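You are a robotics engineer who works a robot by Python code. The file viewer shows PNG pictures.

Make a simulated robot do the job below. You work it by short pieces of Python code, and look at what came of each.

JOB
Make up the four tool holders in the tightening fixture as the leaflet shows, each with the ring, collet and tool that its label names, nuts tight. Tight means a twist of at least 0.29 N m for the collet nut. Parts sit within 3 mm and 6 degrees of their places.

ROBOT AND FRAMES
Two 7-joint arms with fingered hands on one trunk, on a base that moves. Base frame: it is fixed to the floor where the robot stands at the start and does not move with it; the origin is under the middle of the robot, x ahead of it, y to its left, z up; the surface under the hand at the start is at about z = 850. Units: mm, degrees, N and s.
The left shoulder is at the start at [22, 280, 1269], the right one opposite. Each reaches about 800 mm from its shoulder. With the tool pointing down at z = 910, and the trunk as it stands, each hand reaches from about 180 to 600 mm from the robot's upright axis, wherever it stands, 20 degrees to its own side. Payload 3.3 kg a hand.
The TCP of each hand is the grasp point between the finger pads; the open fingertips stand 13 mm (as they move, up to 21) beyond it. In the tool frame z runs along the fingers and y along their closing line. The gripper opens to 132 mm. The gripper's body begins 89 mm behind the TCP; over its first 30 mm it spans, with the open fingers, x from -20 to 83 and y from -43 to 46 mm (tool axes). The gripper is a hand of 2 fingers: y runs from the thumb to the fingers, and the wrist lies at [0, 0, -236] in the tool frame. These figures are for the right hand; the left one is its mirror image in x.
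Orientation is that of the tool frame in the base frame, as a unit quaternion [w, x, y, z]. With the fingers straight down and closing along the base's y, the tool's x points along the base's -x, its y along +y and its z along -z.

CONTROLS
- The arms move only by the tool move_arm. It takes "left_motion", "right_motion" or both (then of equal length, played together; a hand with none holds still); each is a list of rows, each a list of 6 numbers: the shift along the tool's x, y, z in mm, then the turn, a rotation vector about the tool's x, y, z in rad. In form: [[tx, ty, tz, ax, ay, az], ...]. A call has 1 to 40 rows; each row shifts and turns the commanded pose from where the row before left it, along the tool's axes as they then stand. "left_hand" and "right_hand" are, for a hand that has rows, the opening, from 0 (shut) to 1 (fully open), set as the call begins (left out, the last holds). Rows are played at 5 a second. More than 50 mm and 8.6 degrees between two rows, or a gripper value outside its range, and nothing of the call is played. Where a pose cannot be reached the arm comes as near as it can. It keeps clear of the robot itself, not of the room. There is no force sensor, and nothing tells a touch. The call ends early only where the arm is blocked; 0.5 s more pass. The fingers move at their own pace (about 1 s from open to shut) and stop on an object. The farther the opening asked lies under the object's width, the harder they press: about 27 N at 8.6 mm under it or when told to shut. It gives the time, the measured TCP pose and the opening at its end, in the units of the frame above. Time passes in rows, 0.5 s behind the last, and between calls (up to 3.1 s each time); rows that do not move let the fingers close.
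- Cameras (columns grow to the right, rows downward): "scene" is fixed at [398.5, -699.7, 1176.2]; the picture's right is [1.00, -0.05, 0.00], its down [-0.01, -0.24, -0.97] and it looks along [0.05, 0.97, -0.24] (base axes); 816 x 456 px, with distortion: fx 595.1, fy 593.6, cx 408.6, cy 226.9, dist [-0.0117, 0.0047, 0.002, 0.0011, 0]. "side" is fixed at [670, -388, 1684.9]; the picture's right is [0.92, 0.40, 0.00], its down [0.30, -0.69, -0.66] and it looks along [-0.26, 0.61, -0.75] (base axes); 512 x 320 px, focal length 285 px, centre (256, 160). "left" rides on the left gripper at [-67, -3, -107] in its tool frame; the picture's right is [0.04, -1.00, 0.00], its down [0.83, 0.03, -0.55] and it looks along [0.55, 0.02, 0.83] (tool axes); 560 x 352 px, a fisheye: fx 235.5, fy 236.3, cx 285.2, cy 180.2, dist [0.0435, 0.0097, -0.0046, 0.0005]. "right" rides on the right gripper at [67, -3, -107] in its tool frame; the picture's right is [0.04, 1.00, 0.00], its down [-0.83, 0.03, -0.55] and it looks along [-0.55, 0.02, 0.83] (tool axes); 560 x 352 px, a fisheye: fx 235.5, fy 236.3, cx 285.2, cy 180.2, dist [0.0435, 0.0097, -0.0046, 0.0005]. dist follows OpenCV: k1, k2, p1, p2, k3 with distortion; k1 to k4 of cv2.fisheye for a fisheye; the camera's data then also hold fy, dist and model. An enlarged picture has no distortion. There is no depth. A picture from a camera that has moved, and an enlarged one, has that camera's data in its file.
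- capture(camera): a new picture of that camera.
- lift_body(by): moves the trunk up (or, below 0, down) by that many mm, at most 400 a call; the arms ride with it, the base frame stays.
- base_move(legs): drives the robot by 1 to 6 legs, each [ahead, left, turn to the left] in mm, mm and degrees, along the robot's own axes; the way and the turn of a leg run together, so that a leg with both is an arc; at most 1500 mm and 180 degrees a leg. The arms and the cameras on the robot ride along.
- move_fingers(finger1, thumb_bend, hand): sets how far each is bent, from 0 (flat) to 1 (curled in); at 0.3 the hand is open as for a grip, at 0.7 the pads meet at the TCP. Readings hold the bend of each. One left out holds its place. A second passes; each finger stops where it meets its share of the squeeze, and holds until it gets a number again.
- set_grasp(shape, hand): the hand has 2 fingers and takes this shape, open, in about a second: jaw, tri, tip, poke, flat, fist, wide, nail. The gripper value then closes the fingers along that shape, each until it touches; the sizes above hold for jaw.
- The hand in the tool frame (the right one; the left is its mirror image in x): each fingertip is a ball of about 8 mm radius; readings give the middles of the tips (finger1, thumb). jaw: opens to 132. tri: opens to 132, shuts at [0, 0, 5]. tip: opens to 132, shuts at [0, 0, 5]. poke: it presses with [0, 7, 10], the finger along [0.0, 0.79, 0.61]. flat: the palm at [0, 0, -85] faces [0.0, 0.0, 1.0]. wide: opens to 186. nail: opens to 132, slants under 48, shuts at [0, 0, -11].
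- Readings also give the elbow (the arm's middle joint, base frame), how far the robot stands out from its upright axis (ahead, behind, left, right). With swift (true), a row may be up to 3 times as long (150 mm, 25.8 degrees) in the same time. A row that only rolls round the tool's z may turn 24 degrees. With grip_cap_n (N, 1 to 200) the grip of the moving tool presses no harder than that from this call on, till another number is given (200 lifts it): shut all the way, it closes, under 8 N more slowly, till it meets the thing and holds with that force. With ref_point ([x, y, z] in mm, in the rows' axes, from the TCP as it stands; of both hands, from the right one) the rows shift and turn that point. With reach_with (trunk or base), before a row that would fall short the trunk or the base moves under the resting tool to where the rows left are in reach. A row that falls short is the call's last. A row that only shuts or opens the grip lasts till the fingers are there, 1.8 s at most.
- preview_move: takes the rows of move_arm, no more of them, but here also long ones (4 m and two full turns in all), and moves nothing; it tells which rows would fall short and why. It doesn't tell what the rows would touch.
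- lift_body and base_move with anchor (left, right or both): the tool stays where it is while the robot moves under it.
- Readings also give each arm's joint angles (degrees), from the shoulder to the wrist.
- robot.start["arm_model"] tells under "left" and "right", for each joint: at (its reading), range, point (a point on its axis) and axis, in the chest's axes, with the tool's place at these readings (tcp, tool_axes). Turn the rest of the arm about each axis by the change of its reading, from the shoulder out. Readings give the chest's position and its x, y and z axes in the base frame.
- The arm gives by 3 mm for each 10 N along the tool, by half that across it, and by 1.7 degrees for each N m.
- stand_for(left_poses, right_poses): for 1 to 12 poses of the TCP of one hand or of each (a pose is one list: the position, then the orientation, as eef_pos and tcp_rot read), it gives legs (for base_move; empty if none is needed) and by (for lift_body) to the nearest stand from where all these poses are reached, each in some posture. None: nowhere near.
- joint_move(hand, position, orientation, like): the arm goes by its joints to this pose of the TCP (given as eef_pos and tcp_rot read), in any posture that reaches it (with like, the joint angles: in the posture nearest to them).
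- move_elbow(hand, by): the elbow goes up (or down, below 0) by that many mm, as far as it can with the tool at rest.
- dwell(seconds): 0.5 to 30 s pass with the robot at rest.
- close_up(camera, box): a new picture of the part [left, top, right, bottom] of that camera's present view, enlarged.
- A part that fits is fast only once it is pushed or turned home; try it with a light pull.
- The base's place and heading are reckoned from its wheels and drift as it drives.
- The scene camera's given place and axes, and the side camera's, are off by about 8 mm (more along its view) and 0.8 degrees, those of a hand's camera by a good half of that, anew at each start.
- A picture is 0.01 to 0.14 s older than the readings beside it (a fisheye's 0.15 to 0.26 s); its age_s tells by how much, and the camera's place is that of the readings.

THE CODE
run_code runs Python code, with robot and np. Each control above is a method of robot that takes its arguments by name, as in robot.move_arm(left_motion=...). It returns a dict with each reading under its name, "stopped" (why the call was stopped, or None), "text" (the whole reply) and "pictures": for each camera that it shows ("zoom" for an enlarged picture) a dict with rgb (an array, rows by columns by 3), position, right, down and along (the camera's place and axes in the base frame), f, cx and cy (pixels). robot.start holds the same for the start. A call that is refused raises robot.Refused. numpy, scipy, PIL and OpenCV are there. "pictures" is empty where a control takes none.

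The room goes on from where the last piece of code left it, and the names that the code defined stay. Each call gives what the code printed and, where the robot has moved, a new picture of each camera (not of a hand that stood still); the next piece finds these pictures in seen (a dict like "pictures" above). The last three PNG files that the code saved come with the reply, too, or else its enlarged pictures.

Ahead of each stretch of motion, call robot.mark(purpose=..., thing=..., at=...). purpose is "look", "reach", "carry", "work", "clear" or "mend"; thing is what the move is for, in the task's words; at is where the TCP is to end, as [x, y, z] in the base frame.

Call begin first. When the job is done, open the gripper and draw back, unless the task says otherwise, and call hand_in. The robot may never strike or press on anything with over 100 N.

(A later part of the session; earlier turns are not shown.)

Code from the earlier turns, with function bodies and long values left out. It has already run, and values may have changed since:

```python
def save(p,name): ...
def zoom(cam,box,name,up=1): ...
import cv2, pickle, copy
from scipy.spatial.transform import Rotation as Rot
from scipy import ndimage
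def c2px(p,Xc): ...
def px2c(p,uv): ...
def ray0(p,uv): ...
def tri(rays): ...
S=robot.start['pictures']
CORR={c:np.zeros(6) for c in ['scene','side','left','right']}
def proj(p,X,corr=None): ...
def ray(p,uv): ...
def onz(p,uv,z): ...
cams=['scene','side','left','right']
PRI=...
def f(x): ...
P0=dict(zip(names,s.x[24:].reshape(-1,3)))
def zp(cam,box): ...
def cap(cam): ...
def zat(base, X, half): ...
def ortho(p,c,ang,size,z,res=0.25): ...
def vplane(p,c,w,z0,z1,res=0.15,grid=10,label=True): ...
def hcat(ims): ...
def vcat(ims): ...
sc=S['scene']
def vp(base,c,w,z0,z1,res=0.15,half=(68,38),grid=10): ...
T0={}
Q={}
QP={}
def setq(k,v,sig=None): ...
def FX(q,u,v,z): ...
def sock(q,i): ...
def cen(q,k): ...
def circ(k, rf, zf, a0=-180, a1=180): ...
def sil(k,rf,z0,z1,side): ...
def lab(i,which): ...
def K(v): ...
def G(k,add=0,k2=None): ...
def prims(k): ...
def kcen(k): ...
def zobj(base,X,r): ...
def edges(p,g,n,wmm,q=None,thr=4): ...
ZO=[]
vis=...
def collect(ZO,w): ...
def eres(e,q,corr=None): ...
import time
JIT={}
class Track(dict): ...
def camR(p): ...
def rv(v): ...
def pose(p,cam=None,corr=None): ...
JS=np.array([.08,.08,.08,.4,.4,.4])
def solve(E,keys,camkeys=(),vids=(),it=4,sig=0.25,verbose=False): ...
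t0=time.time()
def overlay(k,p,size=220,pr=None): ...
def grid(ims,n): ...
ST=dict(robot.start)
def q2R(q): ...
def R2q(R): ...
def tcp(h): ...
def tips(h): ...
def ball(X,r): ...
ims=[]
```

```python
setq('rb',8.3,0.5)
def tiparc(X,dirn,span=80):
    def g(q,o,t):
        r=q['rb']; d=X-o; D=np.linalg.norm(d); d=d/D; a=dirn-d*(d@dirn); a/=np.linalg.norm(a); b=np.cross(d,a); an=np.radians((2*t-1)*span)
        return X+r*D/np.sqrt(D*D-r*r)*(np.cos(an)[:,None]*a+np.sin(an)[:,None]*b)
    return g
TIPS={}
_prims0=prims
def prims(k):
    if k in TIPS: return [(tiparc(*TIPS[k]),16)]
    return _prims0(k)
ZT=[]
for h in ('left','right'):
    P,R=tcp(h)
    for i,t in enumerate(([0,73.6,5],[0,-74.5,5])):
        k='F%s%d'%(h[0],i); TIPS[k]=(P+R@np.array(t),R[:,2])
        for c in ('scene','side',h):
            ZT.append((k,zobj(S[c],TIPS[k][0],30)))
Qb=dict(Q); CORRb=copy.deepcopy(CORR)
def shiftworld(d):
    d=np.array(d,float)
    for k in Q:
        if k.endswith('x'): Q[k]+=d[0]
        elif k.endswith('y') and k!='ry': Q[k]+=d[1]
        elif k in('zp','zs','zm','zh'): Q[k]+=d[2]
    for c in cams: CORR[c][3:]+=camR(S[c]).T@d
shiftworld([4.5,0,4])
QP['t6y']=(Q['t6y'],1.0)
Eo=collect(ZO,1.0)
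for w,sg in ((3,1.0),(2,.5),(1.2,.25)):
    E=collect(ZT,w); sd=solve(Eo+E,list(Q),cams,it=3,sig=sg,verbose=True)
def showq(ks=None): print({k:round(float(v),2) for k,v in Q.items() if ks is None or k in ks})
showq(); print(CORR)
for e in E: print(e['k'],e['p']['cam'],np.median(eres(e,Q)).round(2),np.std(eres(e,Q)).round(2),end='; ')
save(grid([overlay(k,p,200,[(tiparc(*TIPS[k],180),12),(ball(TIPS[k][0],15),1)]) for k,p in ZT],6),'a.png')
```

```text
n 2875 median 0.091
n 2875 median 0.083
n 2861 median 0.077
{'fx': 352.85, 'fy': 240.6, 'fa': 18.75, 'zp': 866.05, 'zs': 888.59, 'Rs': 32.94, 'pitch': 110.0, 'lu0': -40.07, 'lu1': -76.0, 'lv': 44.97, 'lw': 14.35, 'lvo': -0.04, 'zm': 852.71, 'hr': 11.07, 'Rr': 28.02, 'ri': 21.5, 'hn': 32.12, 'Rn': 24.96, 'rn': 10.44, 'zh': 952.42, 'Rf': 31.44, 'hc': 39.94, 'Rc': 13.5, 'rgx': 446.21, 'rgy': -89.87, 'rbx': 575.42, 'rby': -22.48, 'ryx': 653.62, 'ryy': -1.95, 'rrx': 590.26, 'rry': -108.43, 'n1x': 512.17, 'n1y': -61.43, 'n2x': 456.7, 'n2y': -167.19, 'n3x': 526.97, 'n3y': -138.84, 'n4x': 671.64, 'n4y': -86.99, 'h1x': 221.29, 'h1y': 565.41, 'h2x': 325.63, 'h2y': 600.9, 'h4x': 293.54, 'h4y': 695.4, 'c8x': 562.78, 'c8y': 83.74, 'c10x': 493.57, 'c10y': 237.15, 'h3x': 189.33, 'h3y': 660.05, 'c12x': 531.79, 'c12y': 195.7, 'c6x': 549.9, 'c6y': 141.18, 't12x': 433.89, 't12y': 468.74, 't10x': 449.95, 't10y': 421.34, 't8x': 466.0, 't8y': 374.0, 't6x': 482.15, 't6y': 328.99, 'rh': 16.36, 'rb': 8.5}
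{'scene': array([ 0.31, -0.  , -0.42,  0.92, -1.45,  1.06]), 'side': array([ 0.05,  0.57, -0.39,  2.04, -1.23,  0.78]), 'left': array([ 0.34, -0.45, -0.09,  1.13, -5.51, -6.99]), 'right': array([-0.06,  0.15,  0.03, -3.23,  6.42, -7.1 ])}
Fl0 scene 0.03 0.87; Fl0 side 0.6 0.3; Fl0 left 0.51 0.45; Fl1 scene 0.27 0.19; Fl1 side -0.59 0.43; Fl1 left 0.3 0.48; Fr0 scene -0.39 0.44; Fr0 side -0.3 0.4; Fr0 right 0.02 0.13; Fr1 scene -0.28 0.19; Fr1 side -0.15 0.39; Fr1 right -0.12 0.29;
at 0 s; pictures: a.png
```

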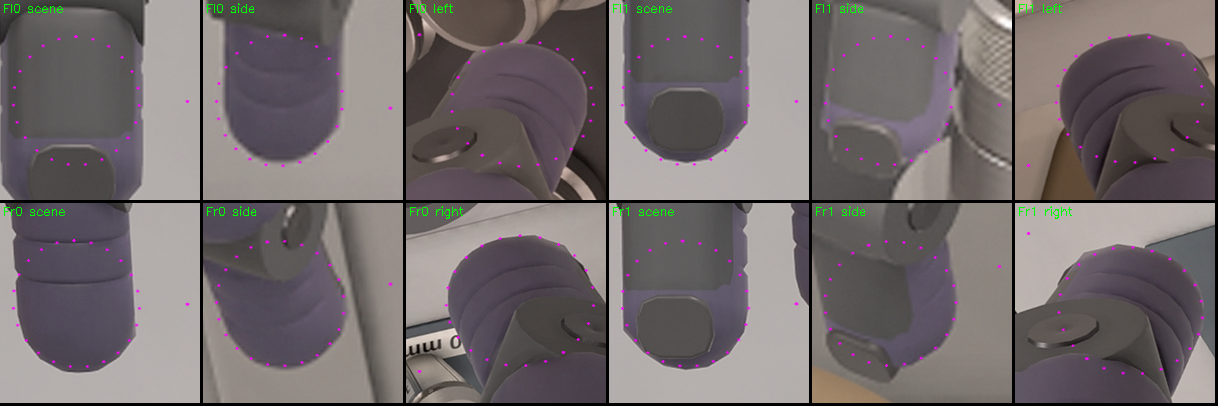

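```python
ZT=[(k,p) for k,p in ZT if not (k=='Fl0' and p['cam']=='scene')]
ET=collect(ZT,1.2); solve(Eo+ET,list(Q),cams,it=3,verbose=True)
def UV(X):
    a=np.radians(Q['fa']); d=np.array(X[:2])-[Q['fx'],Q['fy']]; return np.array([d[0]*np.cos(a)+d[1]*np.sin(a),-d[0]*np.sin(a)+d[1]*np.cos(a)])
for n,c,uv in (('edge','scene',(235,223)),('edge','scene',(340,455)),('edge','side',(170,319)),('edge','side',(200,190)),('leaf1','scene',(453,247)),('leaf2','scene',(597,319))):
    X=onz(S[c],uv,851); print(n,X,UV(X))
for v in (dict(scene=(518,117),side=(362,91)),dict(scene=(692,131),side=(401,190))):
    X,e=tri([ray(S[c],uv) for c,uv in v.items()]); print('leaftop',X,UV(X),e)
for uv in ((228,38),(240,47),(330,47),(343,38)):
    print('base',[onz(S['right'],uv,z) for z in (150,300)])
for uv in ((413,37),(233,78)): X=onz(S['right'],uv,0); print('leg',X,UV(X))
save(hcat([zp('side',[50,150,230,320])['rgb'],zp('right',[150,0,450,150])['rgb']]),'a.png')
AM=robot.start['arm_model']
def fk(h,th):
    m=AM[h]; R=np.eye(3); t=np.zeros(3); pts=[]; axs=[]
    for i in range(7):
        a=np.array(m['axis'][i]); a=a/np.linalg.norm(a); p=np.array(m['point'][i]); pts.append(R@p+t); axs.append(R@a)
        Ri=rv(a*(th[i]-m['at'][i])); t=R@(p-Ri@p)+t; R=R@Ri
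    return R@np.array(m['tcp'])+t, R@np.array(m['tool_axes']).T, np.array(pts), np.array(axs)
for h in AM:
    P,R,pts,_=fk(h,AM[h]['at']); print(h,[np.linalg.norm(pts[i]-pts[j]).round(1) for i,j in ((1,3),(3,5))])
def Rdown(yaw):
    return rv([0,0,yaw])@np.diag([-1.,1,-1])
def ps(X,yaw): return [float(x) for x in X]+R2q(Rdown(yaw))
r=robot.stand_for(right_poses=[ps([*cen(Q,k),z],18.7) for k,z in (('s1',1090),('s1',925),('s4',925),('n4',875),('ry',866),('n2',875))],left_poses=[ps([*cen(Q,k),z],18.7) for k,z in (('h4',930),('h3',930),('s4',940),('t12',940))]); print(r['text'])
r=robot.stand_for(right_poses=[ps([*cen(Q,k),z],18.7) for k,z in (('s1',1090),('s1',925),('s4',925),('n4',875),('ry',866),('n2',875))]); print(r['text'])
```

```text
n 2854 median 0.074
edge [ 52.65 702.93 851.  ] [-135.7  534.3]
edge [ 362.32 -222.74  851.  ] [-139.99 -441.79]
edge [ 400.92 -300.45  851.  ] [-128.41 -527.79]
edge [260.33  88.71 851.  ] [-136.46 -114.09]
leaf1 [549.   476.49 851.  ] [261.53 160.33]
leaf2 [709.4   86.43 851.  ] [ 288.06 -260.58]
leaftop [ 684.54  530.29 1112.68] [407.18 167.72] [1.4, 1.4]
leaftop [ 843.91  137.15 1115.72] [ 431.73 -255.78] [0.1, 0.1]
base [array([ 211.98, -253.42,  150.  ]), array([ 212.86, -219.49,  300.  ])]
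base [array([ 254.59, -198.84,  150.  ]), array([ 249.77, -172.21,  300.  ])]
base [array([237.49, 205.22, 150.  ]), array([234.96, 177.76, 300.  ])]
base [array([189.82, 260.65, 150.  ]), array([193.66, 225.78, 300.  ])]
leg [114.3  685.18   0.  ] [-83.03 497.67]
leg [ 423.28 -265.6     0.  ] [ -96.03 -501.97]
left [np.float64(292.6), np.float64(243.2)]
right [np.float64(292.6), np.float64(223.3)]
legs: None
by: None
legs: [[0.0, 75.0, 0.0], [0.0, 0.0, 60.0]]
by: 0.0
at 0 s; pictures: scene, side, a.png
```

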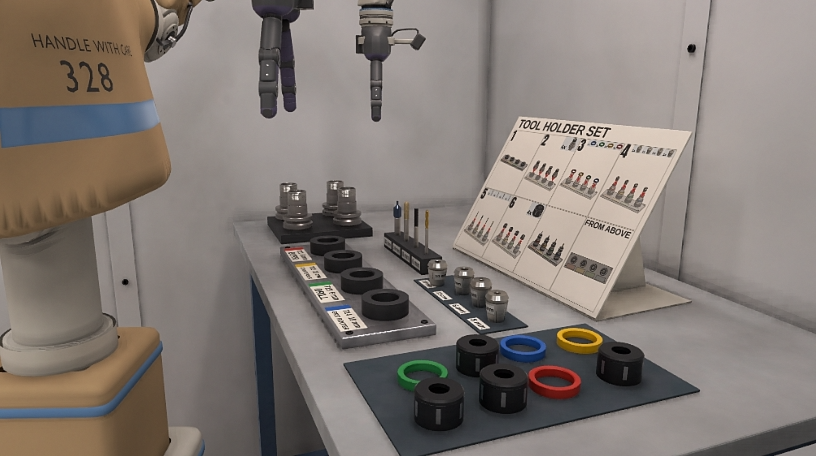

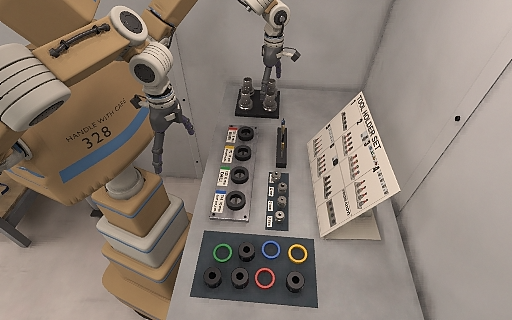

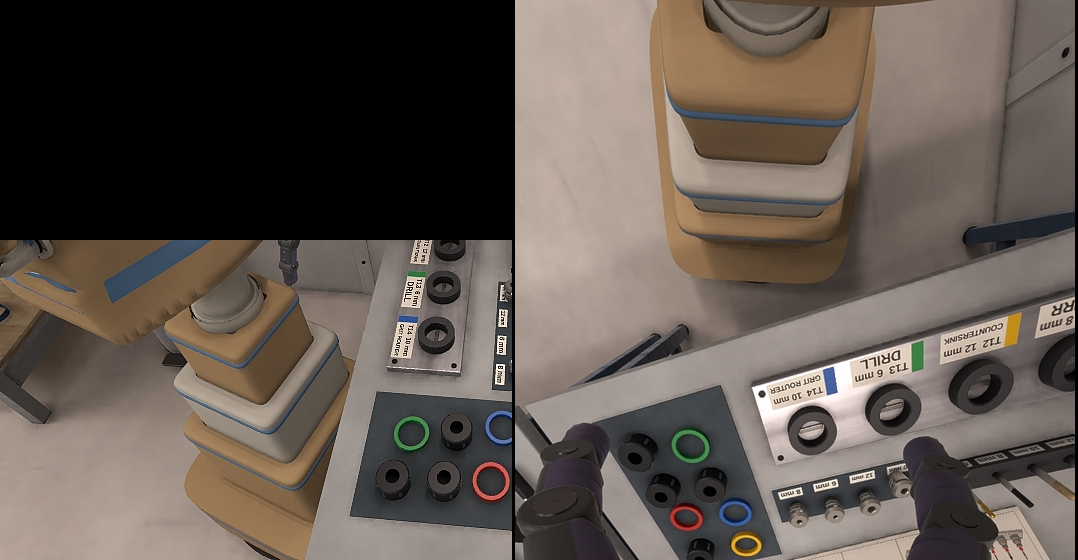

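```python
for uv in ((413,37),):pass
p=zp('right',[150,0,450,150])
for uv in ((478,100),(490,200),(484,10)):
    X=onz(p,uv,0); print('wall?',X,UV(X))
CMD={h:(np.array(ST[h+'_eef_pos'],float),Rdown(0)) for h in ('left','right')}
YAW={'left':0.,'right':0.}
def yawof(R): return np.degrees(np.arctan2(-R[0,1],R[1,1]))
def curve(P0,wps,blend):
    pts=[np.array(P0,float)]+[np.array(w,float) for w in wps]; out=[pts[0]]
    for i in range(1,len(pts)-1):
        a,b,c=pts[i-1:i+2]; la,lc=np.linalg.norm(a-b),np.linalg.norm(c-b); bl=blend[i-1] if np.ndim(blend) else blend
        ra=min(bl,la*(1 if i==1 else .5)); rc=min(bl,lc*(1 if i==len(pts)-2 else .5))
        A=b+(a-b)*ra/la; C=b+(c-b)*rc/lc
        out+=[(1-t)**2*A+2*t*(1-t)*b+t*t*C for t in np.linspace(0,1,20)]
    out.append(pts[-1]); out=np.array(out); s=np.r_[0,np.cumsum(np.linalg.norm(np.diff(out,axis=0),axis=1))]
    return out,s
def plan(h,wps,yaw=None,v=42,acc=14,v0=None,v1=None,blend=40,turn=(0,1),Rt=None,start=None):
    P0,R0=start or CMD[h]; y0=YAW[h] if start is None else yawof(R0); y1=y0 if yaw is None else yaw
    tilt0=Rot.from_matrix(R0@Rdown(y0).T).as_rotvec(degrees=True)
    tilt1=tilt0 if Rt is None else np.array(Rt,float)
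    c,s=curve(P0,wps,blend); L=s[-1]
    if L<1e-6: fr=np.linspace(0,1,max(1,int(np.ceil(max(abs(y1-y0),np.linalg.norm(tilt1-tilt0))/8)))+1)[1:]
    else:
        ss=np.linspace(0,L,400); va=v0 or acc*.6; vb=v1 or acc*.4
        vv=np.minimum(v,np.minimum(np.sqrt(va**2+2*acc*ss),np.sqrt(vb**2+2*acc*(L-ss))))
        ang=np.hypot(y1-y0,np.linalg.norm(tilt1-tilt0))
        if ang>1e-6:
            m=(ss>=turn[0]*L-25)&(ss<=turn[1]*L+25); vv[m]=np.minimum(vv[m],8.0*L*(turn[1]-turn[0])/ang)
        T=np.r_[0,np.cumsum(np.diff(ss)/((vv[1:]+vv[:-1])/2))]; n=max(1,int(np.ceil(T[-1]))); fr=np.interp(np.linspace(0,T[-1],n+1)[1:],T,ss)/L
    poses=[]
    for f_ in fr:
        P=np.array([np.interp(f_*L,s,c[:,i]) for i in range(3)]); a=np.clip((f_-turn[0])/(turn[1]-turn[0]),0,1)
        poses.append((P,rv(tilt0+(tilt1-tilt0)*a)@Rdown(y0+(y1-y0)*a)))
    return poses,y1
def torows(start,poses):
    P,R=start; rows=[]
    for P2,R2 in poses:
        rows.append([float(x) for x in np.r_[R.T@(P2-P),Rot.from_matrix(R.T@R2).as_rotvec()]]); P,R=P2,R2
    return rows
LAST={}; NV=[0]; LOG=[]
def took(r):
    for k,v in r.items():
        if k not in('pictures','text'): ST[k]=v
    NV[0]+=1
    for c,p in r.get('pictures',{}).items():
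        if c in cams: p['cam']=c; p['vid']=c+('0' if c in('scene','side') else str(NV[0])); LAST[c]=p
def report(h):
    P,R=tcp(h); Pc,Rc=CMD[h]
    print(h,'t',ST['time_s'],'pos',P,'err',P-Pc,'rot err',Rot.from_matrix(R@Rc.T).as_rotvec(degrees=True),'w',ST[h+'_width'],'j',ST[h+'_joint angles'],ST['stopped'] or '')
def play(h,poses,y1,hand=None,quiet=False,**kw):
    for i in range(0,len(poses),40):
        a={h+'_motion':torows(CMD[h],poses[i:i+40])}
        if hand is not None and i==0: a[h+'_hand']=float(hand)
        r=robot.move_arm(**a,**kw); took(r); CMD[h]=poses[i:i+40][-1]; LOG.append(r['text'])
        if r['stopped']: print('STOPPED',r['text']); raise RuntimeError('stopped')
    YAW[h]=y1
    if not quiet: report(h)
    return r
def go(h,wps,yaw=None,hand=None,cap_n=None,quiet=False,**kw):
    poses,y1=plan(h,wps,yaw,**kw)
    return play(h,poses,y1,hand,quiet,**({'grip_cap_n':cap_n} if cap_n else {}))
def grip(h,w,cap_n=None,quiet=False):
    return play(h,[CMD[h]],YAW[h],w,quiet,**({'grip_cap_n':cap_n} if cap_n else {}))
def mark(pu,th,at): robot.mark(purpose=pu,thing=th,at=[round(float(a),1) for a in at])
def prev(h,pl):
    rows=torows(CMD[h],[(np.array(P,float),Rdown(y)) for P,y in pl]); r=robot.preview_move(**{h+'_motion':rows}); print(r['text']); return r
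def C3(k,z): return np.r_[cen(Q,k),z]
FA=Q['fa']
prev('left',[(C3('h1',1000),FA),(C3('h1',935),FA),(C3('h1',1000),FA),(C3('s4',1000),FA),(C3('s4',950),FA),(C3('s4',1010),FA),(C3('h2',1010),FA),(C3('h2',935),FA)])
prev('left',[(C3('h4',1000),FA),(C3('h4',935),FA),(C3('h3',935),FA),(C3('s1',950),FA),(C3('s1',950),FA+90)])
```

```text
wall? [-191.29  631.77    0.  ] [-389.56  545.32]
wall? [ 10.92 765.41   0.  ] [-155.14  606.87]
wall? [-337.81  577.76    0.  ] [-545.67  541.27]
left hand would fall short: row 4, 5, 6, 7 (row 4: joint 1, 2 at its end (1 is at the shoulder); short by 164.0 mm and 0.0 degrees; another posture of the arm reaches the last pose; with reach_with the robot looks for a place from which the rows are in reach)
left fingertips at the last pose, as now bent (base frame): [[299.0, 671.0, 932.0], [347.0, 530.0, 932.0]]
every row is in reach
left fingertips at the last pose, as now bent (base frame): [[227.0, 373.0, 947.0], [368.0, 421.0, 947.0]]
at 0 s; pictures: scene, side, 155_zoom.png
```

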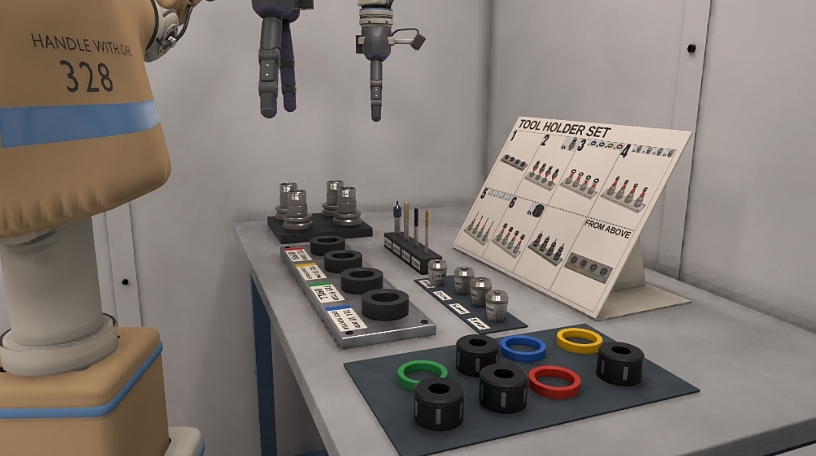

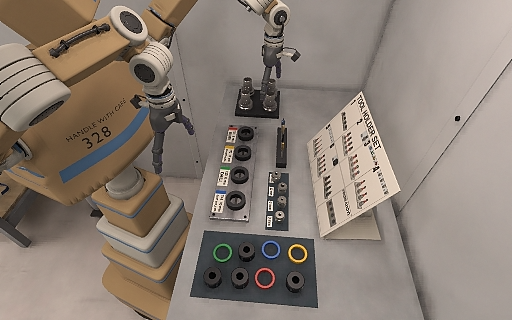

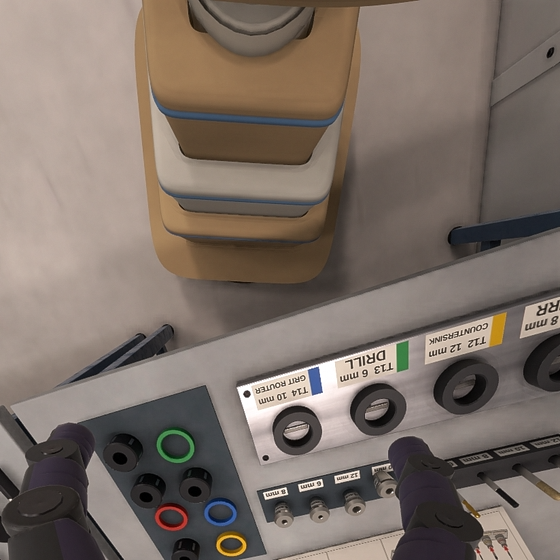

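```python
CH0=np.array(ST['chest position']); CHR=np.array(ST['chest axes']).T
def fkj(h,th):
    P,R,pts,axs=fk(h,th); J=np.vstack([np.cross(axs,P-pts).T,axs.T]); return P,R,pts,J
def ik(h,P,R,seed,base=(0,0,0),lift=0,margin=3,it=60,free7=True):
    Rb=rv([0,0,base[2]]); c=np.array([base[0],base[1],lift])+Rb@CH0; Rc=Rb@CHR
    Pt=Rc.T@(np.array(P)-c); Rt=Rc.T@R; rg=np.array(AM[h]['range'],float); lo,hi=rg[:,0]+margin,rg[:,1]-margin
    if free7: lo[6],hi[6]=-999,999
    th=np.clip(np.array(seed,float),lo,hi)
    for i in range(it):
        Pk,Rk,pts,J=fkj(h,th); e=np.r_[Pt-Pk,200*cv2.Rodrigues(Rt@Rk.T)[0].ravel()]; J=J.copy(); J[3:]*=200
        if np.linalg.norm(e)<.3: break
        act=np.ones(7,bool)
        for _ in range(3):
            Ja=J*act; d=np.degrees(Ja.T@np.linalg.solve(Ja@Ja.T+400*np.eye(6),e))
            bad=((th>=hi-1e-6)&(d>0))|((th<=lo+1e-6)&(d<0))
            if not bad.any(): break
            act&=~bad
        d*=min(1,15/max(abs(d).max(),1e-9)); th=np.clip(th+d,lo,hi)
    return th,np.linalg.norm(e),c+Rc@pts[3]
def stand(u,v,rel): X=FX(Q,u,v,0.); return (X[0],X[1],FA+rel)
rng=np.random.default_rng(0)
for k,z in (('s4',960),('s3',960),('s2',960),('h4',935),('h3',935)):
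    th,e,el=ik('left',C3(k,z),Rdown(FA),AM['left']['at'],margin=0); print(k,'now',th.round(),round(e),el.round())
    sols=[]
    for i in range(10):
        rg=np.array(AM['left']['range']); th,e,el=ik('left',C3(k,z),Rdown(FA),rng.uniform(rg[:,0],rg[:,1]))
        if e<1: print('    ',th.round(),el.round())
```

```text
s4 now [-66. 147.  56. 114. -42.   8. -81.] 106 [ 264.  419. 1358.]
     [  96.    2. -101.   76.  -81.    8.  -87.] [ 313.  262. 1293.]
     [  96.    2. -101.   76.  -81.    8.  -87.] [ 313.  262. 1294.]
s3 now [-66. 147.  56. 117. -54.   7. -80.] 40 [ 264.  420. 1358.]
     [  97.   24. -100.  103.  -81.    4.  -82.] [ 298.  374. 1296.]
     [  97.   24. -100.  103.  -81.    4.  -82.] [ 298.  374. 1296.]
s2 now [-56. 147.  37. 121. -48.   9. -84.] 0 [ 246.  425. 1392.]
     [-59. 144.  43. 120. -54.   8. -85.] [ 245.  436. 1377.]
     [-59. 144.  43. 120. -54.   8. 275.] [ 245.  436. 1378.]
h4 now [ -58.  118.    3.   57.  -42.   41. -159.] 0 [ 154.  537. 1318.]
     [-63. 115.  16.  53. -53.  37. 192.] [ 152.  540. 1305.]
     [  33.   38.   50.   63.  -12. -112.   61.] [ 154.  477. 1098.]
     [-56. 126. -22.  64.  -9.  45. 225.] [ 171.  523. 1339.]
     [ -56.  126.  -22.   64.   -9.   45. -134.] [ 172.  522. 1339.]
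     [119.  49. 144.  63.  19.  45. 245.] [ 191.  511. 1336.]
h3 now [   7.  107.  -43.   88.  -54.   18. -165.] 0 [  35.  565. 1340.]
     [ 95.  35. 100.  82.  78.   5. -99.] [ 244.  470. 1280.]
     [  82.   98.  -91.   81.  -81.    3. -178.] [  11.  573. 1272.]
     [-38. 131. -52.  93.   8.  28. 226.] [ 144.  516. 1395.]
     [ 94.  35. 100.  82.  79.   4. -98.] [ 245.  470. 1277.]
     [ -63.  141.  -65.   89.   48.   21. -113.] [ 214.  485. 1352.]
     [ 82.  98. -91.  81. -81.   3. 182.] [  11.  573. 1271.]
     [ 81.  98. -90.  81. -81.   3. 182.] [  11.  573. 1272.]
at 0 s; pictures: none, as the robot has not moved
```

```python
def simj(h,a,b,n=9):
    for t in np.linspace(0,1,n):
        P,R,pts,_=fk(h,np.array(a)*(1-t)+np.array(b)*t); Pw=CH0+CHR@P; el=CH0+CHR@pts[3]; wr=CH0+CHR@pts[5]
        print('   ',Pw.round(),UV(Pw).round(),'tilt',round(np.degrees(np.arccos(-(CHR@R)[2,2]))),'elbow',el.round(),UV(el).round(),'wr',UV(wr).round())
for k,z in (('h1',1040),('h3',1040)):
  for seed in ([96,60,-100,100,-80,5,-150],[130,50,-110,100,-60,20,-150]):
    th,e,el=ik('left',C3(k,z),Rdown(FA),seed); print(k,th.round(),e,el); simj('left',AM['left']['at'],th)
th=[96,60,-100,100,-80,5,-150]
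for k,z in (('h1',1000),('h1',935),('s4',1000),('s4',950),('h2',935),('s3',950),('h3',935),('s2',950),('h4',935),('s1',950)):
    th,e,el=ik('left',C3(k,z),Rdown(FA),th); print(k,z,th.round(),round(e,1),el.round())
```

```text
h1 [ 131.   68. -144.   89.  -81.   18. -147.] 100.50920443099136 [  74.53  567.25 1297.09]
code17:5: RuntimeWarning: invalid value encountered in arccos
  print('   ',Pw.round(),UV(Pw).round(),'tilt',round(np.degrees(np.arccos(-(CHR@R)[2,2]))),'elbow',el.round(),UV(el).round(),'wr',UV(wr).round())
Traceback (most recent call last):
  File "code17", line 8, in <module>
    th,e,el=ik('left',C3(k,z),Rdown(FA),seed); print(k,th.round(),e,el); simj('left',AM['left']['at'],th)
                                                                         ~~~~^^^^^^^^^^^^^^^^^^^^^^^^^^^^
  File "code17", line 5, in simj
    print('   ',Pw.round(),UV(Pw).round(),'tilt',round(np.degrees(np.arccos(-(CHR@R)[2,2]))),'elbow',el.round(),UV(el).round(),'wr',UV(wr).round())
                                                 ~~~~~^^^^^^^^^^^^^^^^^^^^^^^^^^^^^^^^^^^^^^
ValueError: cannot convert float NaN to integer
at 0 s; pictures: none, as the robot has not moved
```

```python
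# fast vectorised kinematics
def rodv(a,ang):
    Kk=np.array([[0,-a[2],a[1]],[a[2],0,-a[0]],[-a[1],a[0],0]]); return np.eye(3)+np.sin(ang)[:,None,None]*Kk+(1-np.cos(ang))[:,None,None]*(Kk@Kk)
def fkv(h,TH):
    m=AM[h]; n=len(TH); R=np.tile(np.eye(3),(n,1,1)); t=np.zeros((n,3)); pts=[];axs=[]
    for i in range(6):
        a=np.array(m['axis'][i]); a=a/np.linalg.norm(a); p=np.array(m['point'][i]); pts.append(R@p+t); axs.append(R@a)
        Ri=rodv(a,np.radians(TH[:,i]-m['at'][i])); t=np.einsum('nij,nj->ni',R,p-Ri@p)+t; R=R@Ri
    return R@np.array(m['tcp'])+t, R@np.array(m['tool_axes'])[2], np.stack(pts,1), np.stack(axs,1)
def manifold(h,P,base=(0,0,0),lift=0,n=120,margin=0):
    Rb=rv([0,0,base[2]]); c=np.array([base[0],base[1],lift])+Rb@CH0; Rc=Rb@CHR
    Pt=Rc.T@(np.array(P)-c); zt=Rc.T@np.array([0,0,-1.]); rg=np.array(AM[h]['range'],float)[:6]
    TH=rng.uniform(rg[:,0],rg[:,1],(n,6)); TH[:,5]=rng.uniform(-20,90,n)
    for i in range(40):
        Pk,zk,pts,axs=fkv(h,TH); e=np.c_[Pt-Pk,200*(zt-zk)]
        J=np.concatenate([np.cross(axs,Pk[:,None]-pts),200*np.cross(axs,zk[:,None])],2)
        d=np.degrees(np.linalg.solve(J@J.transpose(0,2,1)+200*np.eye(6),(J@e[...,None]))[...,0]); d*=np.minimum(1,20/np.maximum(abs(d).max(1),1e-9))[:,None]
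        TH=TH+d
    TH=(TH+180)%360-180
    mg=np.minimum(TH-rg[:,0],rg[:,1]-TH).min(1); ok=(np.linalg.norm(e,axis=1)<1)&(mg>=margin)&(TH[:,5]>-60)
    return TH[ok],mg[ok],c+pts[ok,3]@Rc.T
def best(h,P,base=(0,0,0),lift=0):
    TH,mg,el=manifold(h,P,base,lift,margin=-30); out=[]
    for m in (TH[:,1]>90,(TH[:,1]<=90)&(TH[:,2]<0)):
        out.append(int(mg[m].max()) if m.any() else -99)
    return out
t0=time.time()
for lift in (0,70,140):
    print(lift,{k+str(z):best('left',C3(k,z),lift=lift) for k,z in (('h1',1000),('h2',1000),('h3',1000),('h4',1000),('h4',935),('s1',1000),('s2',1000),('s3',1000),('s4',1000),('s4',950))})
print(time.time()-t0)
for u,v,rel in ((-340,0,0),(-340,60,0),(-360,0,20),(-360,60,20),(-380,0,40),(-380,70,40)):
  for lift in (0,70,140):
    print(u,v,rel,lift,'R',{k+str(z):best('right',C3(k,z),stand(u,v,rel),lift)[1] for k,z in (('n4',875),('ry',866),('n2',875),('s4',1090),('s4',925),('s1',1090),('s1',925),('t12',935),('t12',1050))})
```

```text
0 {'h11000': [26, -99], 'h21000': [24, 4], 'h31000': [28, -99], 'h41000': [23, 2], 'h4935': [11, 8], 's11000': [18, 11], 's21000': [6, 15], 's31000': [-9, 23], 's41000': [-99, 15], 's4950': [-99, 19]}
70 {'h11000': [33, -99], 'h21000': [17, 12], 'h31000': [36, -99], 'h41000': [9, 6], 'h4935': [-9, 23], 's11000': [15, 14], 's21000': [-4, 20], 's31000': [-14, 20], 's41000': [-99, 20], 's4950': [-99, 20]}
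140 {'h11000': [35, -99], 'h21000': [0, 21], 'h31000': [41, -99], 'h41000': [-11, 18], 'h4935': [-99, 14], 's11000': [3, 22], 's21000': [-6, 23], 's31000': [-21, 21], 's41000': [-99, 20], 's4950': [-99, 18]}
2.4170446395874023
-340 0 0 0 R {'n4875': -17, 'ry866': -16, 'n2875': 13, 's41090': 25, 's4925': 24, 's11090': -24, 's1925': -99, 't12935': -99, 't121050': -99}
-340 0 0 70 R {'n4875': -99, 'ry866': -99, 'n2875': 27, 's41090': 21, 's4925': 23, 's11090': -28, 's1925': -99, 't12935': -99, 't121050': -99}
-340 0 0 140 R {'n4875': -99, 'ry866': -99, 'n2875': 36, 's41090': 20, 's4925': 26, 's11090': -99, 's1925': -99, 't12935': -99, 't121050': -99}
-340 60 0 0 R {'n4875': -99, 'ry866': -25, 'n2875': 19, 's41090': 20, 's4925': 23, 's11090': -12, 's1925': -17, 't12935': -99, 't121050': -99}
-340 60 0 70 R {'n4875': -99, 'ry866': -99, 'n2875': 29, 's41090': 20, 's4925': 24, 's11090': -14, 's1925': -17, 't12935': -99, 't121050': -99}
-340 60 0 140 R {'n4875': -99, 'ry866': -99, 'n2875': 37, 's41090': 22, 's4925': 27, 's11090': -16, 's1925': -99, 't12935': -99, 't121050': -99}
-360 0 20 0 R {'n4875': 21, 'ry866': 22, 'n2875': -99, 's41090': 9, 's4925': 13, 's11090': -1, 's1925': -2, 't12935': -99, 't121050': -99}
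-360 0 20 70 R {'n4875': 28, 'ry866': 24, 'n2875': -99, 's41090': 7, 's4925': 22, 's11090': -1, 's1925': -5, 't12935': -99, 't121050': -99}
-360 0 20 140 R {'n4875': 8, 'ry866': 11, 'n2875': 45, 's41090': 11, 's4925': 27, 's11090': -2, 's1925': -6, 't12935': -99, 't121050': -99}
-360 60 20 0 R {'n4875': 20, 'ry866': 22, 'n2875': -99, 's41090': 5, 's4925': 9, 's11090': 13, 's1925': 13, 't12935': -28, 't121050': -19}
-360 60 20 70 R {'n4875': 16, 'ry866': 28, 'n2875': -99, 's41090': 3, 's4925': 19, 's11090': 14, 's1925': 12, 't12935': -99, 't121050': -21}
-360 60 20 140 R {'n4875': -99, 'ry866': -4, 'n2875': 53, 's41090': 7, 's4925': 26, 's11090': 13, 's1925': 9, 't12935': -99, 't121050': -99}
-380 0 40 0 R {'n4875': -99, 'ry866': 19, 'n2875': -99, 's41090': -12, 's4925': -4, 's11090': 22, 's1925': 21, 't12935': 7, 't121050': 1}
-380 0 40 70 R {'n4875': 37, 'ry866': 35, 'n2875': -99, 's41090': -12, 's4925': 7, 's11090': 23, 's1925': 25, 't12935': -5, 't121050': 8}
-380 0 40 140 R {'n4875': 39, 'ry866': 44, 'n2875': 42, 's41090': -7, 's4925': 21, 's11090': 24, 's1925': 24, 't12935': -99, 't121050': 4}
-380 70 40 0 R {'n4875': -14, 'ry866': -99, 'n2875': -99, 's41090': -99, 's4925': -99, 's11090': 21, 's1925': 21, 't12935': 20, 't121050': 14}
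-380 70 40 70 R {'n4875': 42, 'ry866': 39, 'n2875': -99, 's41090': -99, 's4925': -99, 's11090': 24, 's1925': 24, 't12935': 20, 't121050': 19}
-380 70 40 140 R {'n4875': 21, 'ry866': 39, 'n2875': 47, 's41090': -99, 's4925': 21, 's11090': 23, 's1925': 27, 't12935': 25, 't121050': 18}
at 0 s; pictures: none, as the robot has not moved
```

```python
def ony(p,uv,y):
    o,d=ray(p,uv); return o+d*(y-o[1])/d[1]
for uv in ((163,345),(105,408),(205,440)): print([ony(sc,uv,y).round() for y in (-130,100,130)])
for uv in ((153,70),(170,108),(325,122),(345,100)): print('top',[onz(p,uv,z).round() for z in (850,800)])
for uv in ((156,160),(172,195),(315,203),(335,185)): print('white',[onz(p,uv,z).round() for z in (650,550)])
def bestb(h,P,base,lift,br):
    TH,mg,el=manifold(h,P,base,lift,n=70,margin=-30)
    m=(TH[:,1]>90) if br=='A' else (TH[:,1]<=90)&(TH[:,2]<0)
    return int(mg[m].max()) if m.any() else -99
t0=time.time(); res=[]
TR=(('n4',875),('ry',866),('n2',875),('n2',960),('rg',866),('rg',960),('s4',1080),('s4',925),('s1',1080),('s1',925),('t12',935),('t12',1050),('c8',885))
for u in (-420,-380):
 for v in (0,50,100):
  for rel in (25,32,40):
   for lift in (140,200):
    m=[]
    for k,z in TR[::-1]:
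        m.append(bestb('right',C3(k,z),stand(u,v,rel),lift,'B'))
        if m[-1]<-12: break
    res.append((min(m),u,v,rel,lift,m[::-1]))
for r_ in sorted(res,reverse=True)[:8]: print(r_)
print(time.time()-t0)
```

```text
[array([ 179., -130.,  918.]), array([ 90., 100., 813.]), array([ 78., 130., 800.])]
[array([ 113., -130.,  848.]), array([ -3., 100., 715.]), array([-18., 130., 698.])]
[array([ 213., -130.,  809.]), array([137., 100., 660.]), array([128., 130., 640.])]
top [array([ 78., -83., 850.]), array([ 61., -93., 800.])]
top [array([100., -71., 850.]), array([ 86., -79., 800.])]
top [array([102.,  73., 850.]), array([ 89.,  82., 800.])]
top [array([ 88.,  88., 850.]), array([ 73.,  99., 800.])]
white [array([  95., -129.,  650.]), array([  75., -149.,  550.])]
white [array([ 132., -109.,  650.]), array([ 118., -126.,  550.])]
white [array([132., 108., 650.]), array([118., 126., 550.])]
white [array([110., 135., 650.]), array([ 93., 156., 550.])]
(-18, -420, 100, 40, 200, [-18, 16, 47])
(-21, -420, 50, 40, 140, [-21, 15, 40])
(-21, -420, 0, 40, 140, [-21, 37])
(-25, -420, 50, 32, 140, [-25, 32])
(-28, -420, 100, 25, 140, [-28, 33])
(-29, -380, 50, 40, 200, [-29, 20, 46])
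(-99, -380, 100, 40, 200, [-99, 35, 19, 26, 24, 18, 52])
(-99, -380, 100, 40, 140, [-99, 21, 23, 25, 26, 19, 46])
5.877318859100342
at 0 s; pictures: none, as the robot has not moved
```

```python
t0=time.time(); res=[]
TL=(('h1',1000),('h1',935),('h2',935),('h3',935),('h3',1000),('h4',935),('s1',950),('s2',950),('s3',950),('s4',1000),('s4',950))
for u in (-410,-370):
 for v in (-160,-115,-70,-20):
  for rel in (-35,-45,-55,-65):
   for lift in (0,70,):
    m=[]
    for k,z in TL[::-1]:
        m.append(bestb('left',C3(k,z),stand(u,v,rel),lift,'A'))
        if m[-1]<-8: break
    res.append((min(m),u,v,rel,lift,m[::-1]))
for r_ in sorted(res,reverse=True)[:6]: print(r_)
for base in ((0,0,0),(-60,0,0),(0,0,15),(-40,60,10),(0,80,18)):
  for lift in (140,200):
    print(base,lift,[bestb('left',C3(k,z),base,lift,'B') for k,z in TL])
print(time.time()-t0)
```

```text
(0, -410, -115, -55, 70, [18, 26, 38, 18, 11, 22, 8, 0, 3, 6, 0])
(0, -410, -160, -55, 70, [9, 20, 20, 21, 11, 0, 14, 2, 0, 4, 1])
(-2, -410, -115, -65, 70, [11, 21, 22, 17, 13, -2, 12, 0, -2, 0, 4])
(-2, -410, -160, -45, 0, [23, 32, 30, 19, 15, 26, 6, -2, 0, 7, 0])
(-3, -410, -20, -65, 70, [7, 11, 27, 19, 8, 21, 0, -3, 5, 4, 0])
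(-3, -410, -70, -55, 70, [26, 28, 39, 17, 7, 22, 3, 0, 1, 1, -3])
(0, 0, 0) 140 [-99, 33, 32, 39, -99, 14, 26, 26, 24, 19, 15]
(0, 0, 0) 200 [35, 45, 31, 45, 34, -99, 33, 27, 28, 17, 16]
(-60, 0, 0) 140 [22, 31, 17, 32, 17, -99, 26, 24, 23, 9, 8]
(-60, 0, 0) 200 [28, 41, -99, 37, 31, -99, 29, 30, 26, 2, -99]
(0, 0, 15) 140 [17, 28, -2, 27, 24, -99, 26, 26, 19, -5, -13]
(0, 0, 15) 200 [26, 36, -99, 18, 28, -99, 24, 23, 16, -18, -99]
(-40, 60, 10) 140 [23, 29, 25, 31, 22, -10, 27, 25, 10, -99, -99]
(-40, 60, 10) 200 [26, 35, -6, 38, 30, -99, 30, 25, 7, -99, -99]
(0, 80, 18) 140 [21, 25, 23, 29, 21, -1, 25, 22, -1, -99, -99]
(0, 80, 18) 200 [28, 30, 12, 33, 27, -99, 27, 20, -2, -99, -99]
20.22539782524109
at 0 s; pictures: none, as the robot has not moved
```

```python
t0=time.time()
xs=np.arange(100,651,50); ys=np.arange(-800,251,50); zs_=[660,740,820,900,980,1060]
MB=np.full((len(zs_),len(xs),len(ys)),-99.); MA=MB.copy()
for a,z in enumerate(zs_):
    for i,x in enumerate(xs):
        for j,y in enumerate(ys):
            if np.linalg.norm([x-22,y+280,z+236-1269])>660: continue
            TH,mg,el=manifold('right',[x,y,z],n=60,margin=-30)
            m=(TH[:,1]<=90)&(TH[:,2]<0)
            if m.any(): MB[a,i,j]=mg[m].max()
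            m=TH[:,1]>90
            if m.any(): MA[a,i,j]=mg[m].max()
print(time.time()-t0)
ims=[]
for M in (MB,MA):
    for a,z in enumerate(zs_):
        im=np.zeros((len(xs)*20+14,len(ys)*20+26,3),np.uint8)
        for i,x in enumerate(xs):
            cv2.putText(im,str(x),(0,(len(xs)-i)*20+8),0,.33,(255,255,255))
            for j,y in enumerate(ys):
                m=M[a,i,j]; col=(0,0,0) if m<-30 else (150,0,0) if m<0 else (170,150,0) if m<8 else (0,140,0)
                u0,v0=26+(len(ys)-1-j)*20,14+(len(xs)-1-i)*20
                cv2.rectangle(im,(u0,v0),(u0+18,v0+18),col,-1)
                if m>=0: cv2.putText(im,str(int(m)),(u0+2,v0+13),0,.33,(255,255,255))
                if y%200==0: cv2.putText(im,str(y),(u0-4,10),0,.33,(255,255,255))
        cv2.putText(im,('B' if M is MB else 'A')+str(z),(400,40),0,.5,(0,255,255)); ims.append(im)
save(grid(ims,3),'a.png')
```

```text
43.07553744316101
at 0 s; pictures: a.png
```

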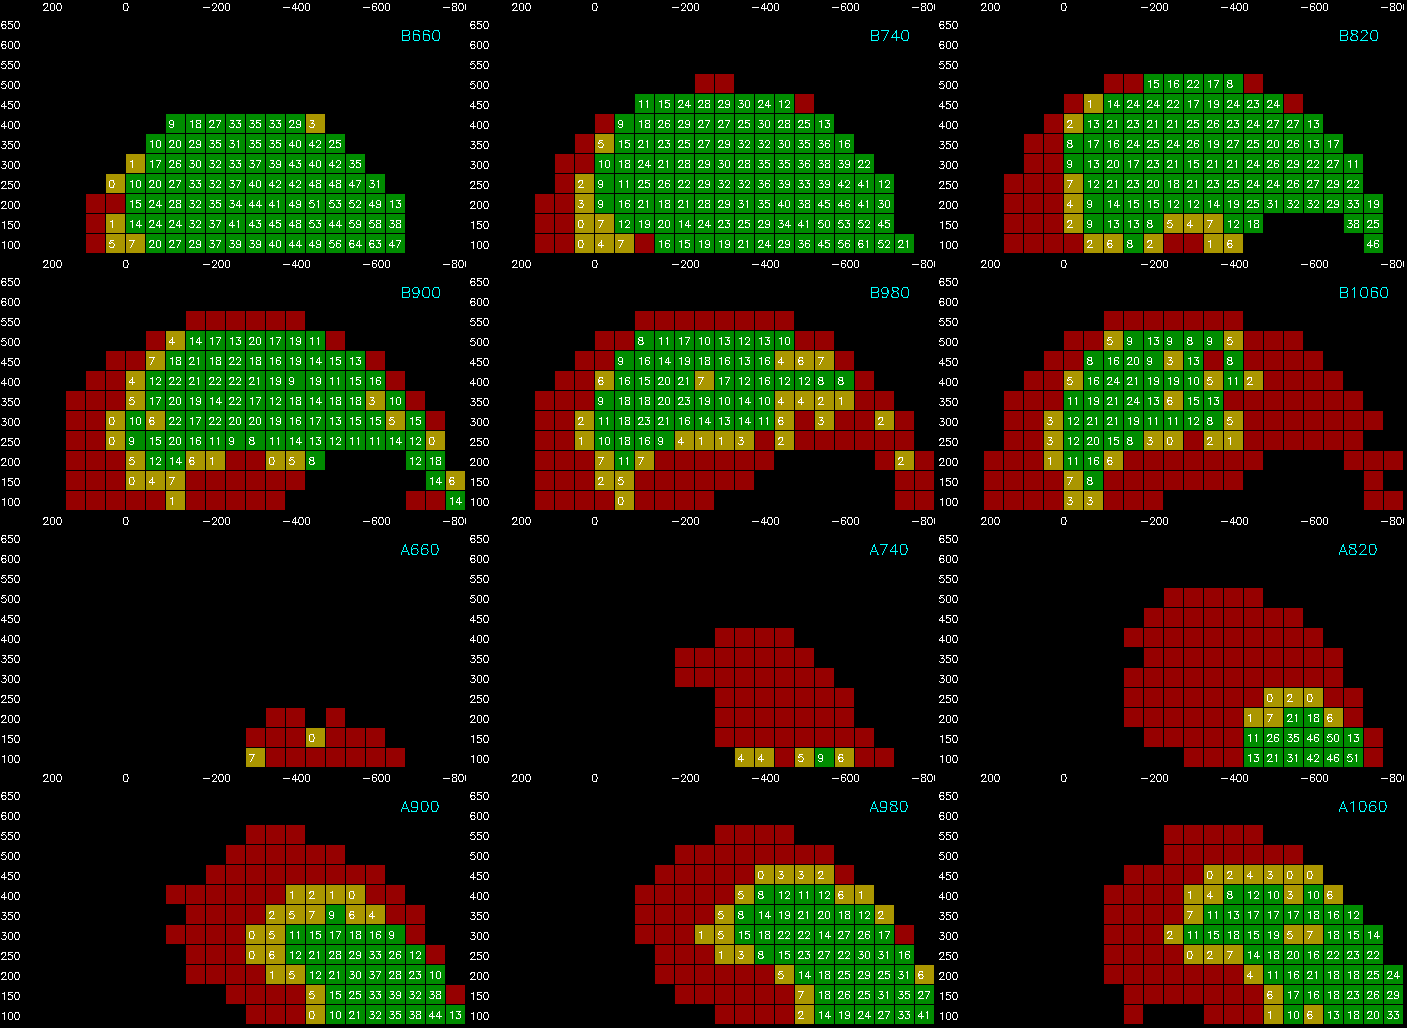

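```python
def prev(h,pl,base=(0,0,0),lift=0):
    Rb=rv([0,0,base[2]]); c=np.array([base[0],base[1],lift])
    rows=torows(CMD[h],[(Rb.T@(np.array(P,float)-c),Rdown(y-base[2])) for P,y in pl]); r=robot.preview_move(**{h+'_motion':rows}); print('  ',r['text'].split('\n')[0]); return r
for lift in (100,150,190):
  for hk in ('h1','h3','h2','h4'):
    print(lift,hk,end=''); prev('left',[(C3(hk,1000),FA),(C3(hk,935),FA),(C3(hk,1000),FA),(C3('s4',1000),FA),(C3('s4',950),FA)],lift=lift)
save(np.zeros((8,8,3),np.uint8),'a.png')
```

```text
100 h1   every row is in reach
100 h3   every row is in reach
100 h2   left hand would fall short: row 2, 4, 5 (row 2: joint 1 at its end (1 is at the shoulder); short by 20.0 mm and 0.0 degrees; another posture of the arm reaches the last pose; with reach_with the robot looks for a place from which the rows are in reach)
100 h4   left hand would fall short: row 2, 3, 4, 5 (row 2: joint 1 at its end (1 is at the shoulder); short by 53.0 mm and 0.0 degrees; another posture of the arm reaches the last pose; with reach_with the robot looks for a place from which the rows are in reach)
150 h1   every row is in reach
150 h3   left hand would fall short: row 2 (row 2: joint 7 at its end (1 is at the shoulder); short by 41.0 mm and 0.0 degrees; another posture of the arm reaches the last pose; with reach_with the robot looks for a place from which the rows are in reach)
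150 h2   left hand would fall short: row 1, 2, 3, 4, 5 (row 1: joint 1 at its end (1 is at the shoulder); short by 5.0 mm and 0.0 degrees; another posture of the arm reaches the last pose; with reach_with the robot looks for a place from which the rows are in reach)
150 h4   left hand would fall short: row 1, 2, 3, 4, 5 (row 1: joint 1 at its end (1 is at the shoulder); short by 37.0 mm and 2.0 degrees; another posture of the arm reaches the last pose; with reach_with the robot looks for a place from which the rows are in reach)
190 h1   left hand would fall short: row 2, 3, 4, 5 (row 2: joint 1 at its end (1 is at the shoulder); short by 50.0 mm and 0.0 degrees; another posture of the arm reaches the last pose; with reach_with the robot looks for a place from which the rows are in reach)
190 h3   every row is in reach
190 h2   left hand would fall short: row 1, 2, 3, 4, 5 (row 1: joint 1 at its end (1 is at the shoulder); short by 49.0 mm and 2.0 degrees; another posture of the arm reaches the last pose; with reach_with the robot looks for a place from which the rows are in reach)
190 h4   left hand would fall short: row 1, 2, 3, 4, 5 (row 1: joint 1 at its end (1 is at the shoulder); short by 77.0 mm and 3.0 degrees; another posture of the arm reaches the last pose; with reach_with the robot looks for a place from which the rows are in reach)
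at 0 s; pictures: scene, side, a.png
```

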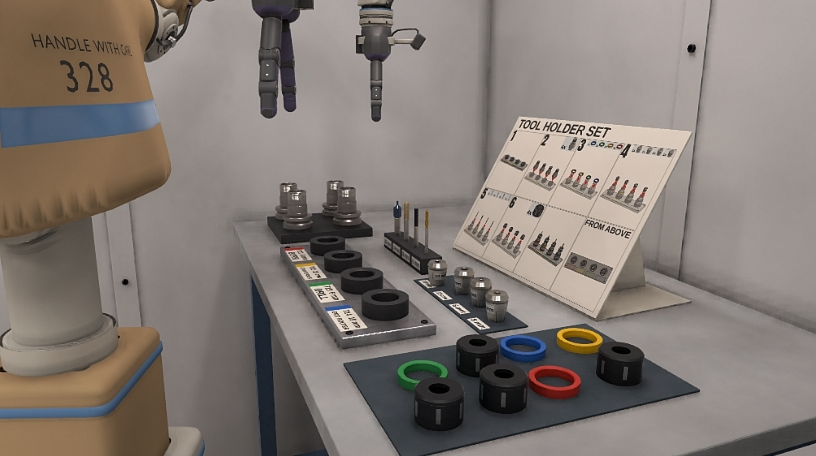

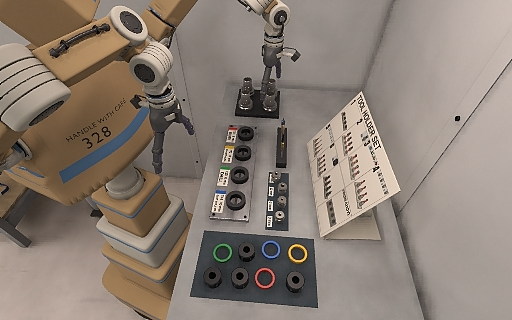

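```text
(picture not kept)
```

```python
X,e=tri([ray(S['scene'],(126,282)),ray(S['side'],(198,130)),ray(S['left'],(224,258))]); print('wall screw',X,UV(X),e)
Y=FA+20
for lift in (105,125,145):
  print(lift)
  a=[(C3('h1',1000),Y),(C3('h1',935),Y),(C3('h1',1000),Y),(C3('s4',1000),Y),(C3('s4',950),Y),(C3('s4',1000),Y)]
  prev('left',a+[(C3('h2',1000),Y),(C3('h2',935),Y),(C3('h2',1000),Y),(C3('s3',1000),Y),(C3('s3',950),Y),(C3('s3',1000),Y),(C3('h3',1000),Y),(C3('h3',935),Y),(C3('h3',1000),Y),(C3('s2',1000),Y),(C3('s2',950),Y)],lift=lift)
  prev('left',a+[(C3('h4',1000),Y),(C3('h4',935),Y),(C3('h4',1000),Y),(C3('s1',1000),Y),(C3('s1',950),Y)],lift=lift)
from scipy.interpolate import RegularGridInterpolator as RGI
MBi=RGI((zs_,xs,ys),np.maximum(MB,-25),bounds_error=False,fill_value=-40)
TR=(('n4',875),('ry',866),('n2',875),('n2',960),('rg',866),('rg',960),('s4',1080),('s4',925),('s1',1080),('s1',925),('t12',935),('t12',1050),('c8',885))
TP=np.array([C3(k,z) for k,z in TR]); res=[]
for u in range(-480,-330,15):
 for v in range(-80,200,15):
  for rel in range(10,62,3):
   for lift in (65,85,105,125,145,165,185,205):
    b=stand(u,v,rel); X=(TP-[b[0],b[1],lift])@rv([0,0,b[2]]); m=MBi(X[:,[2,0,1]]); res.append((round(m.min(),1),u,v,rel,lift,m.round().tolist()))
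res.sort(reverse=True)
for r_ in res[:6]: print(r_)
for r_ in [r for r in res if r[4]==125][:3]: print(r_)
```

```text
wall screw [-122.09  590.7   715.11] [-337.24  484.19] [53.6, 107.2, 70.0]
105
   every row is in reach
   every row is in reach
125
   every row is in reach
   every row is in reach
145
   every row is in reach
   every row is in reach
(np.float64(-20.7), -360, 115, 16, 85, [-21.0, -7.0, 16.0, -19.0, 37.0, -6.0, 6.0, 21.0, 18.0, 17.0, -19.0, -7.0, 26.0])
(np.float64(-20.8), -360, 100, 22, 145, [-18.0, -7.0, 57.0, -20.0, 50.0, -19.0, 5.0, 28.0, 18.0, 17.0, -21.0, 2.0, 33.0])
(np.float64(-21.0), -345, 115, 19, 145, [-21.0, -10.0, 56.0, -20.0, 49.0, -10.0, 5.0, 28.0, 18.0, 17.0, -18.0, 4.0, 32.0])
(np.float64(-21.2), -360, 130, 16, 85, [-21.0, -11.0, 13.0, -20.0, 38.0, -8.0, 4.0, 22.0, 18.0, 17.0, -16.0, -1.0, 26.0])
(np.float64(-21.5), -360, 115, 13, 65, [-21.0, -11.0, 33.0, -21.0, 30.0, -1.0, 10.0, 20.0, 15.0, 13.0, -21.0, -13.0, 24.0])
(np.float64(-21.7), -345, 85, 22, 145, [-5.0, 6.0, 54.0, -20.0, 46.0, -21.0, 3.0, 26.0, 18.0, 17.0, -22.0, 1.0, 32.0])
(np.float64(-22.7), -345, 115, 16, 125, [-23.0, -10.0, 44.0, -22.0, 43.0, 10.0, 6.0, 26.0, 17.0, 16.0, -22.0, -6.0, 28.0])
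(np.float64(-23.6), -375, 100, 19, 125, [-23.0, -20.0, 44.0, -21.0, 44.0, 15.0, 8.0, 26.0, 17.0, 15.0, -24.0, -12.0, 27.0])
(np.float64(-24.1), -360, 115, 16, 125, [-24.0, -17.0, 44.0, -9.0, 43.0, 21.0, 9.0, 26.0, 17.0, 16.0, -24.0, -10.0, 27.0])
at 0 s; pictures: scene, side
```

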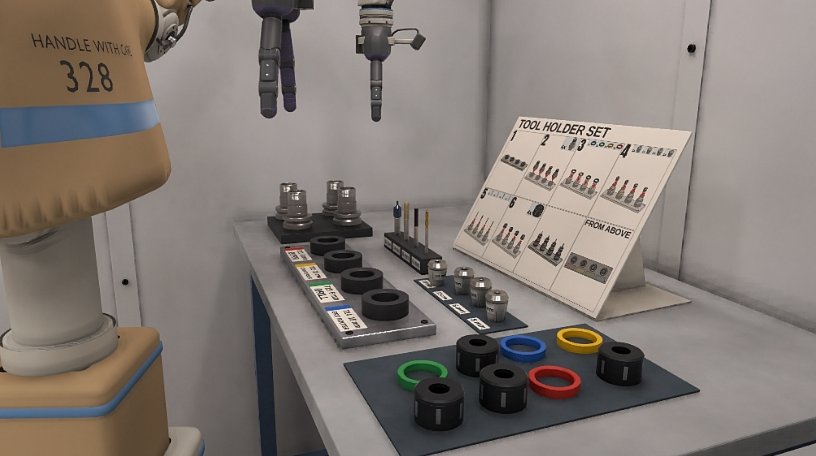

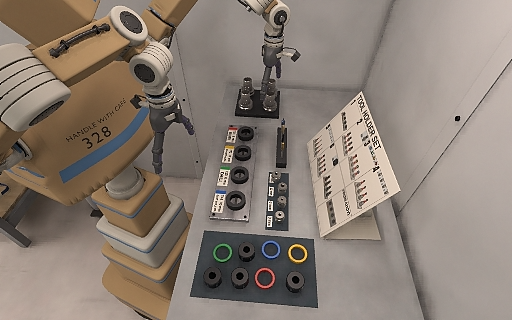

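```python
X,e=tri([ray(S['scene'],(126,282)),ray(S['left'],(224,258))]); print('wall screw',X,UV(X),e)
def besta(h,P,base,lift):
    TH,mg,el=manifold(h,P,base,lift,n=60,margin=-15)
    return int(mg.max()) if len(mg) else -99
TR=(('t12',935),('n4',875),('s4',1080),('ry',866),('s1',925),('s4',1000),('n2',875),('n2',960),('rg',866),('rg',960),('s4',925),('s1',1080),('t12',1050))
t0=time.time(); res=[]
for u in (-400,-375,-350):
 for v in (20,50,80,110):
  for rel in (20,26,32,38):
   for lift in (60,100,140):
    m=[]; b=stand(u,v,rel)
    for k,z in TR:
        m.append(besta('right',C3(k,z),b,lift))
        if m[-1]<-4: break
    res.append((min(m),u,v,rel,lift,m))
for r_ in sorted(res,reverse=True)[:12]: print(r_)
print(time.time()-t0)
```

```text
wall screw [-199.28  660.44  718.44] [-387.92  575.03] [1.0, 1.0]
(1, -350, 110, 20, 60, [1, 5, 1, 26, 14, 5, 45, 33, 36, 24, 15, 20, 8])
(1, -375, 110, 26, 60, [11, 4, 1, 26, 24, 5, 44, 36, 38, 25, 15, 21, 15])
(1, -400, 80, 32, 60, [3, 14, 1, 31, 24, 5, 42, 35, 35, 23, 15, 19, 10])
(-1, -400, 110, 38, 60, [20, 13, -1, 34, 23, 2, 45, 35, 39, 28, 12, 22, 18])
(-1, -400, 80, 38, 100, [18, 15, -1, 23, 25, 5, 48, 40, 41, 27, 17, 22, 19])
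(-2, -350, 110, 26, 100, [15, 14, -2, 22, 20, 4, 50, 34, 40, 26, 17, 27, 10])
(-2, -375, 80, 32, 100, [13, 15, -2, 35, 21, 4, 47, 34, 38, 24, 17, 20, 15])
(-2, -400, 50, 38, 100, [3, 24, -2, 37, 22, 4, 45, 33, 37, 22, 17, 19, 11])
(-3, -350, 110, 26, 60, [19, 22, -3, 31, 24, 0, 42, 33, 33, 21, 10, 27, 19])
(-3, -350, 80, 26, 100, [3, 23, -3, 33, 21, 4, 44, 32, 36, 22, 16, 23, 12])
(-3, -375, 110, 32, 60, [22, 15, -3, 28, 23, 1, 42, 37, 35, 24, 10, 13, 14])
(-3, -375, 80, 38, 140, [21, 12, -3, 36, 24, 6, 38, 41, 46, 28, 21, 24, 21])
20.671348094940186
at 0 s; pictures: none, as the robot has not moved
```

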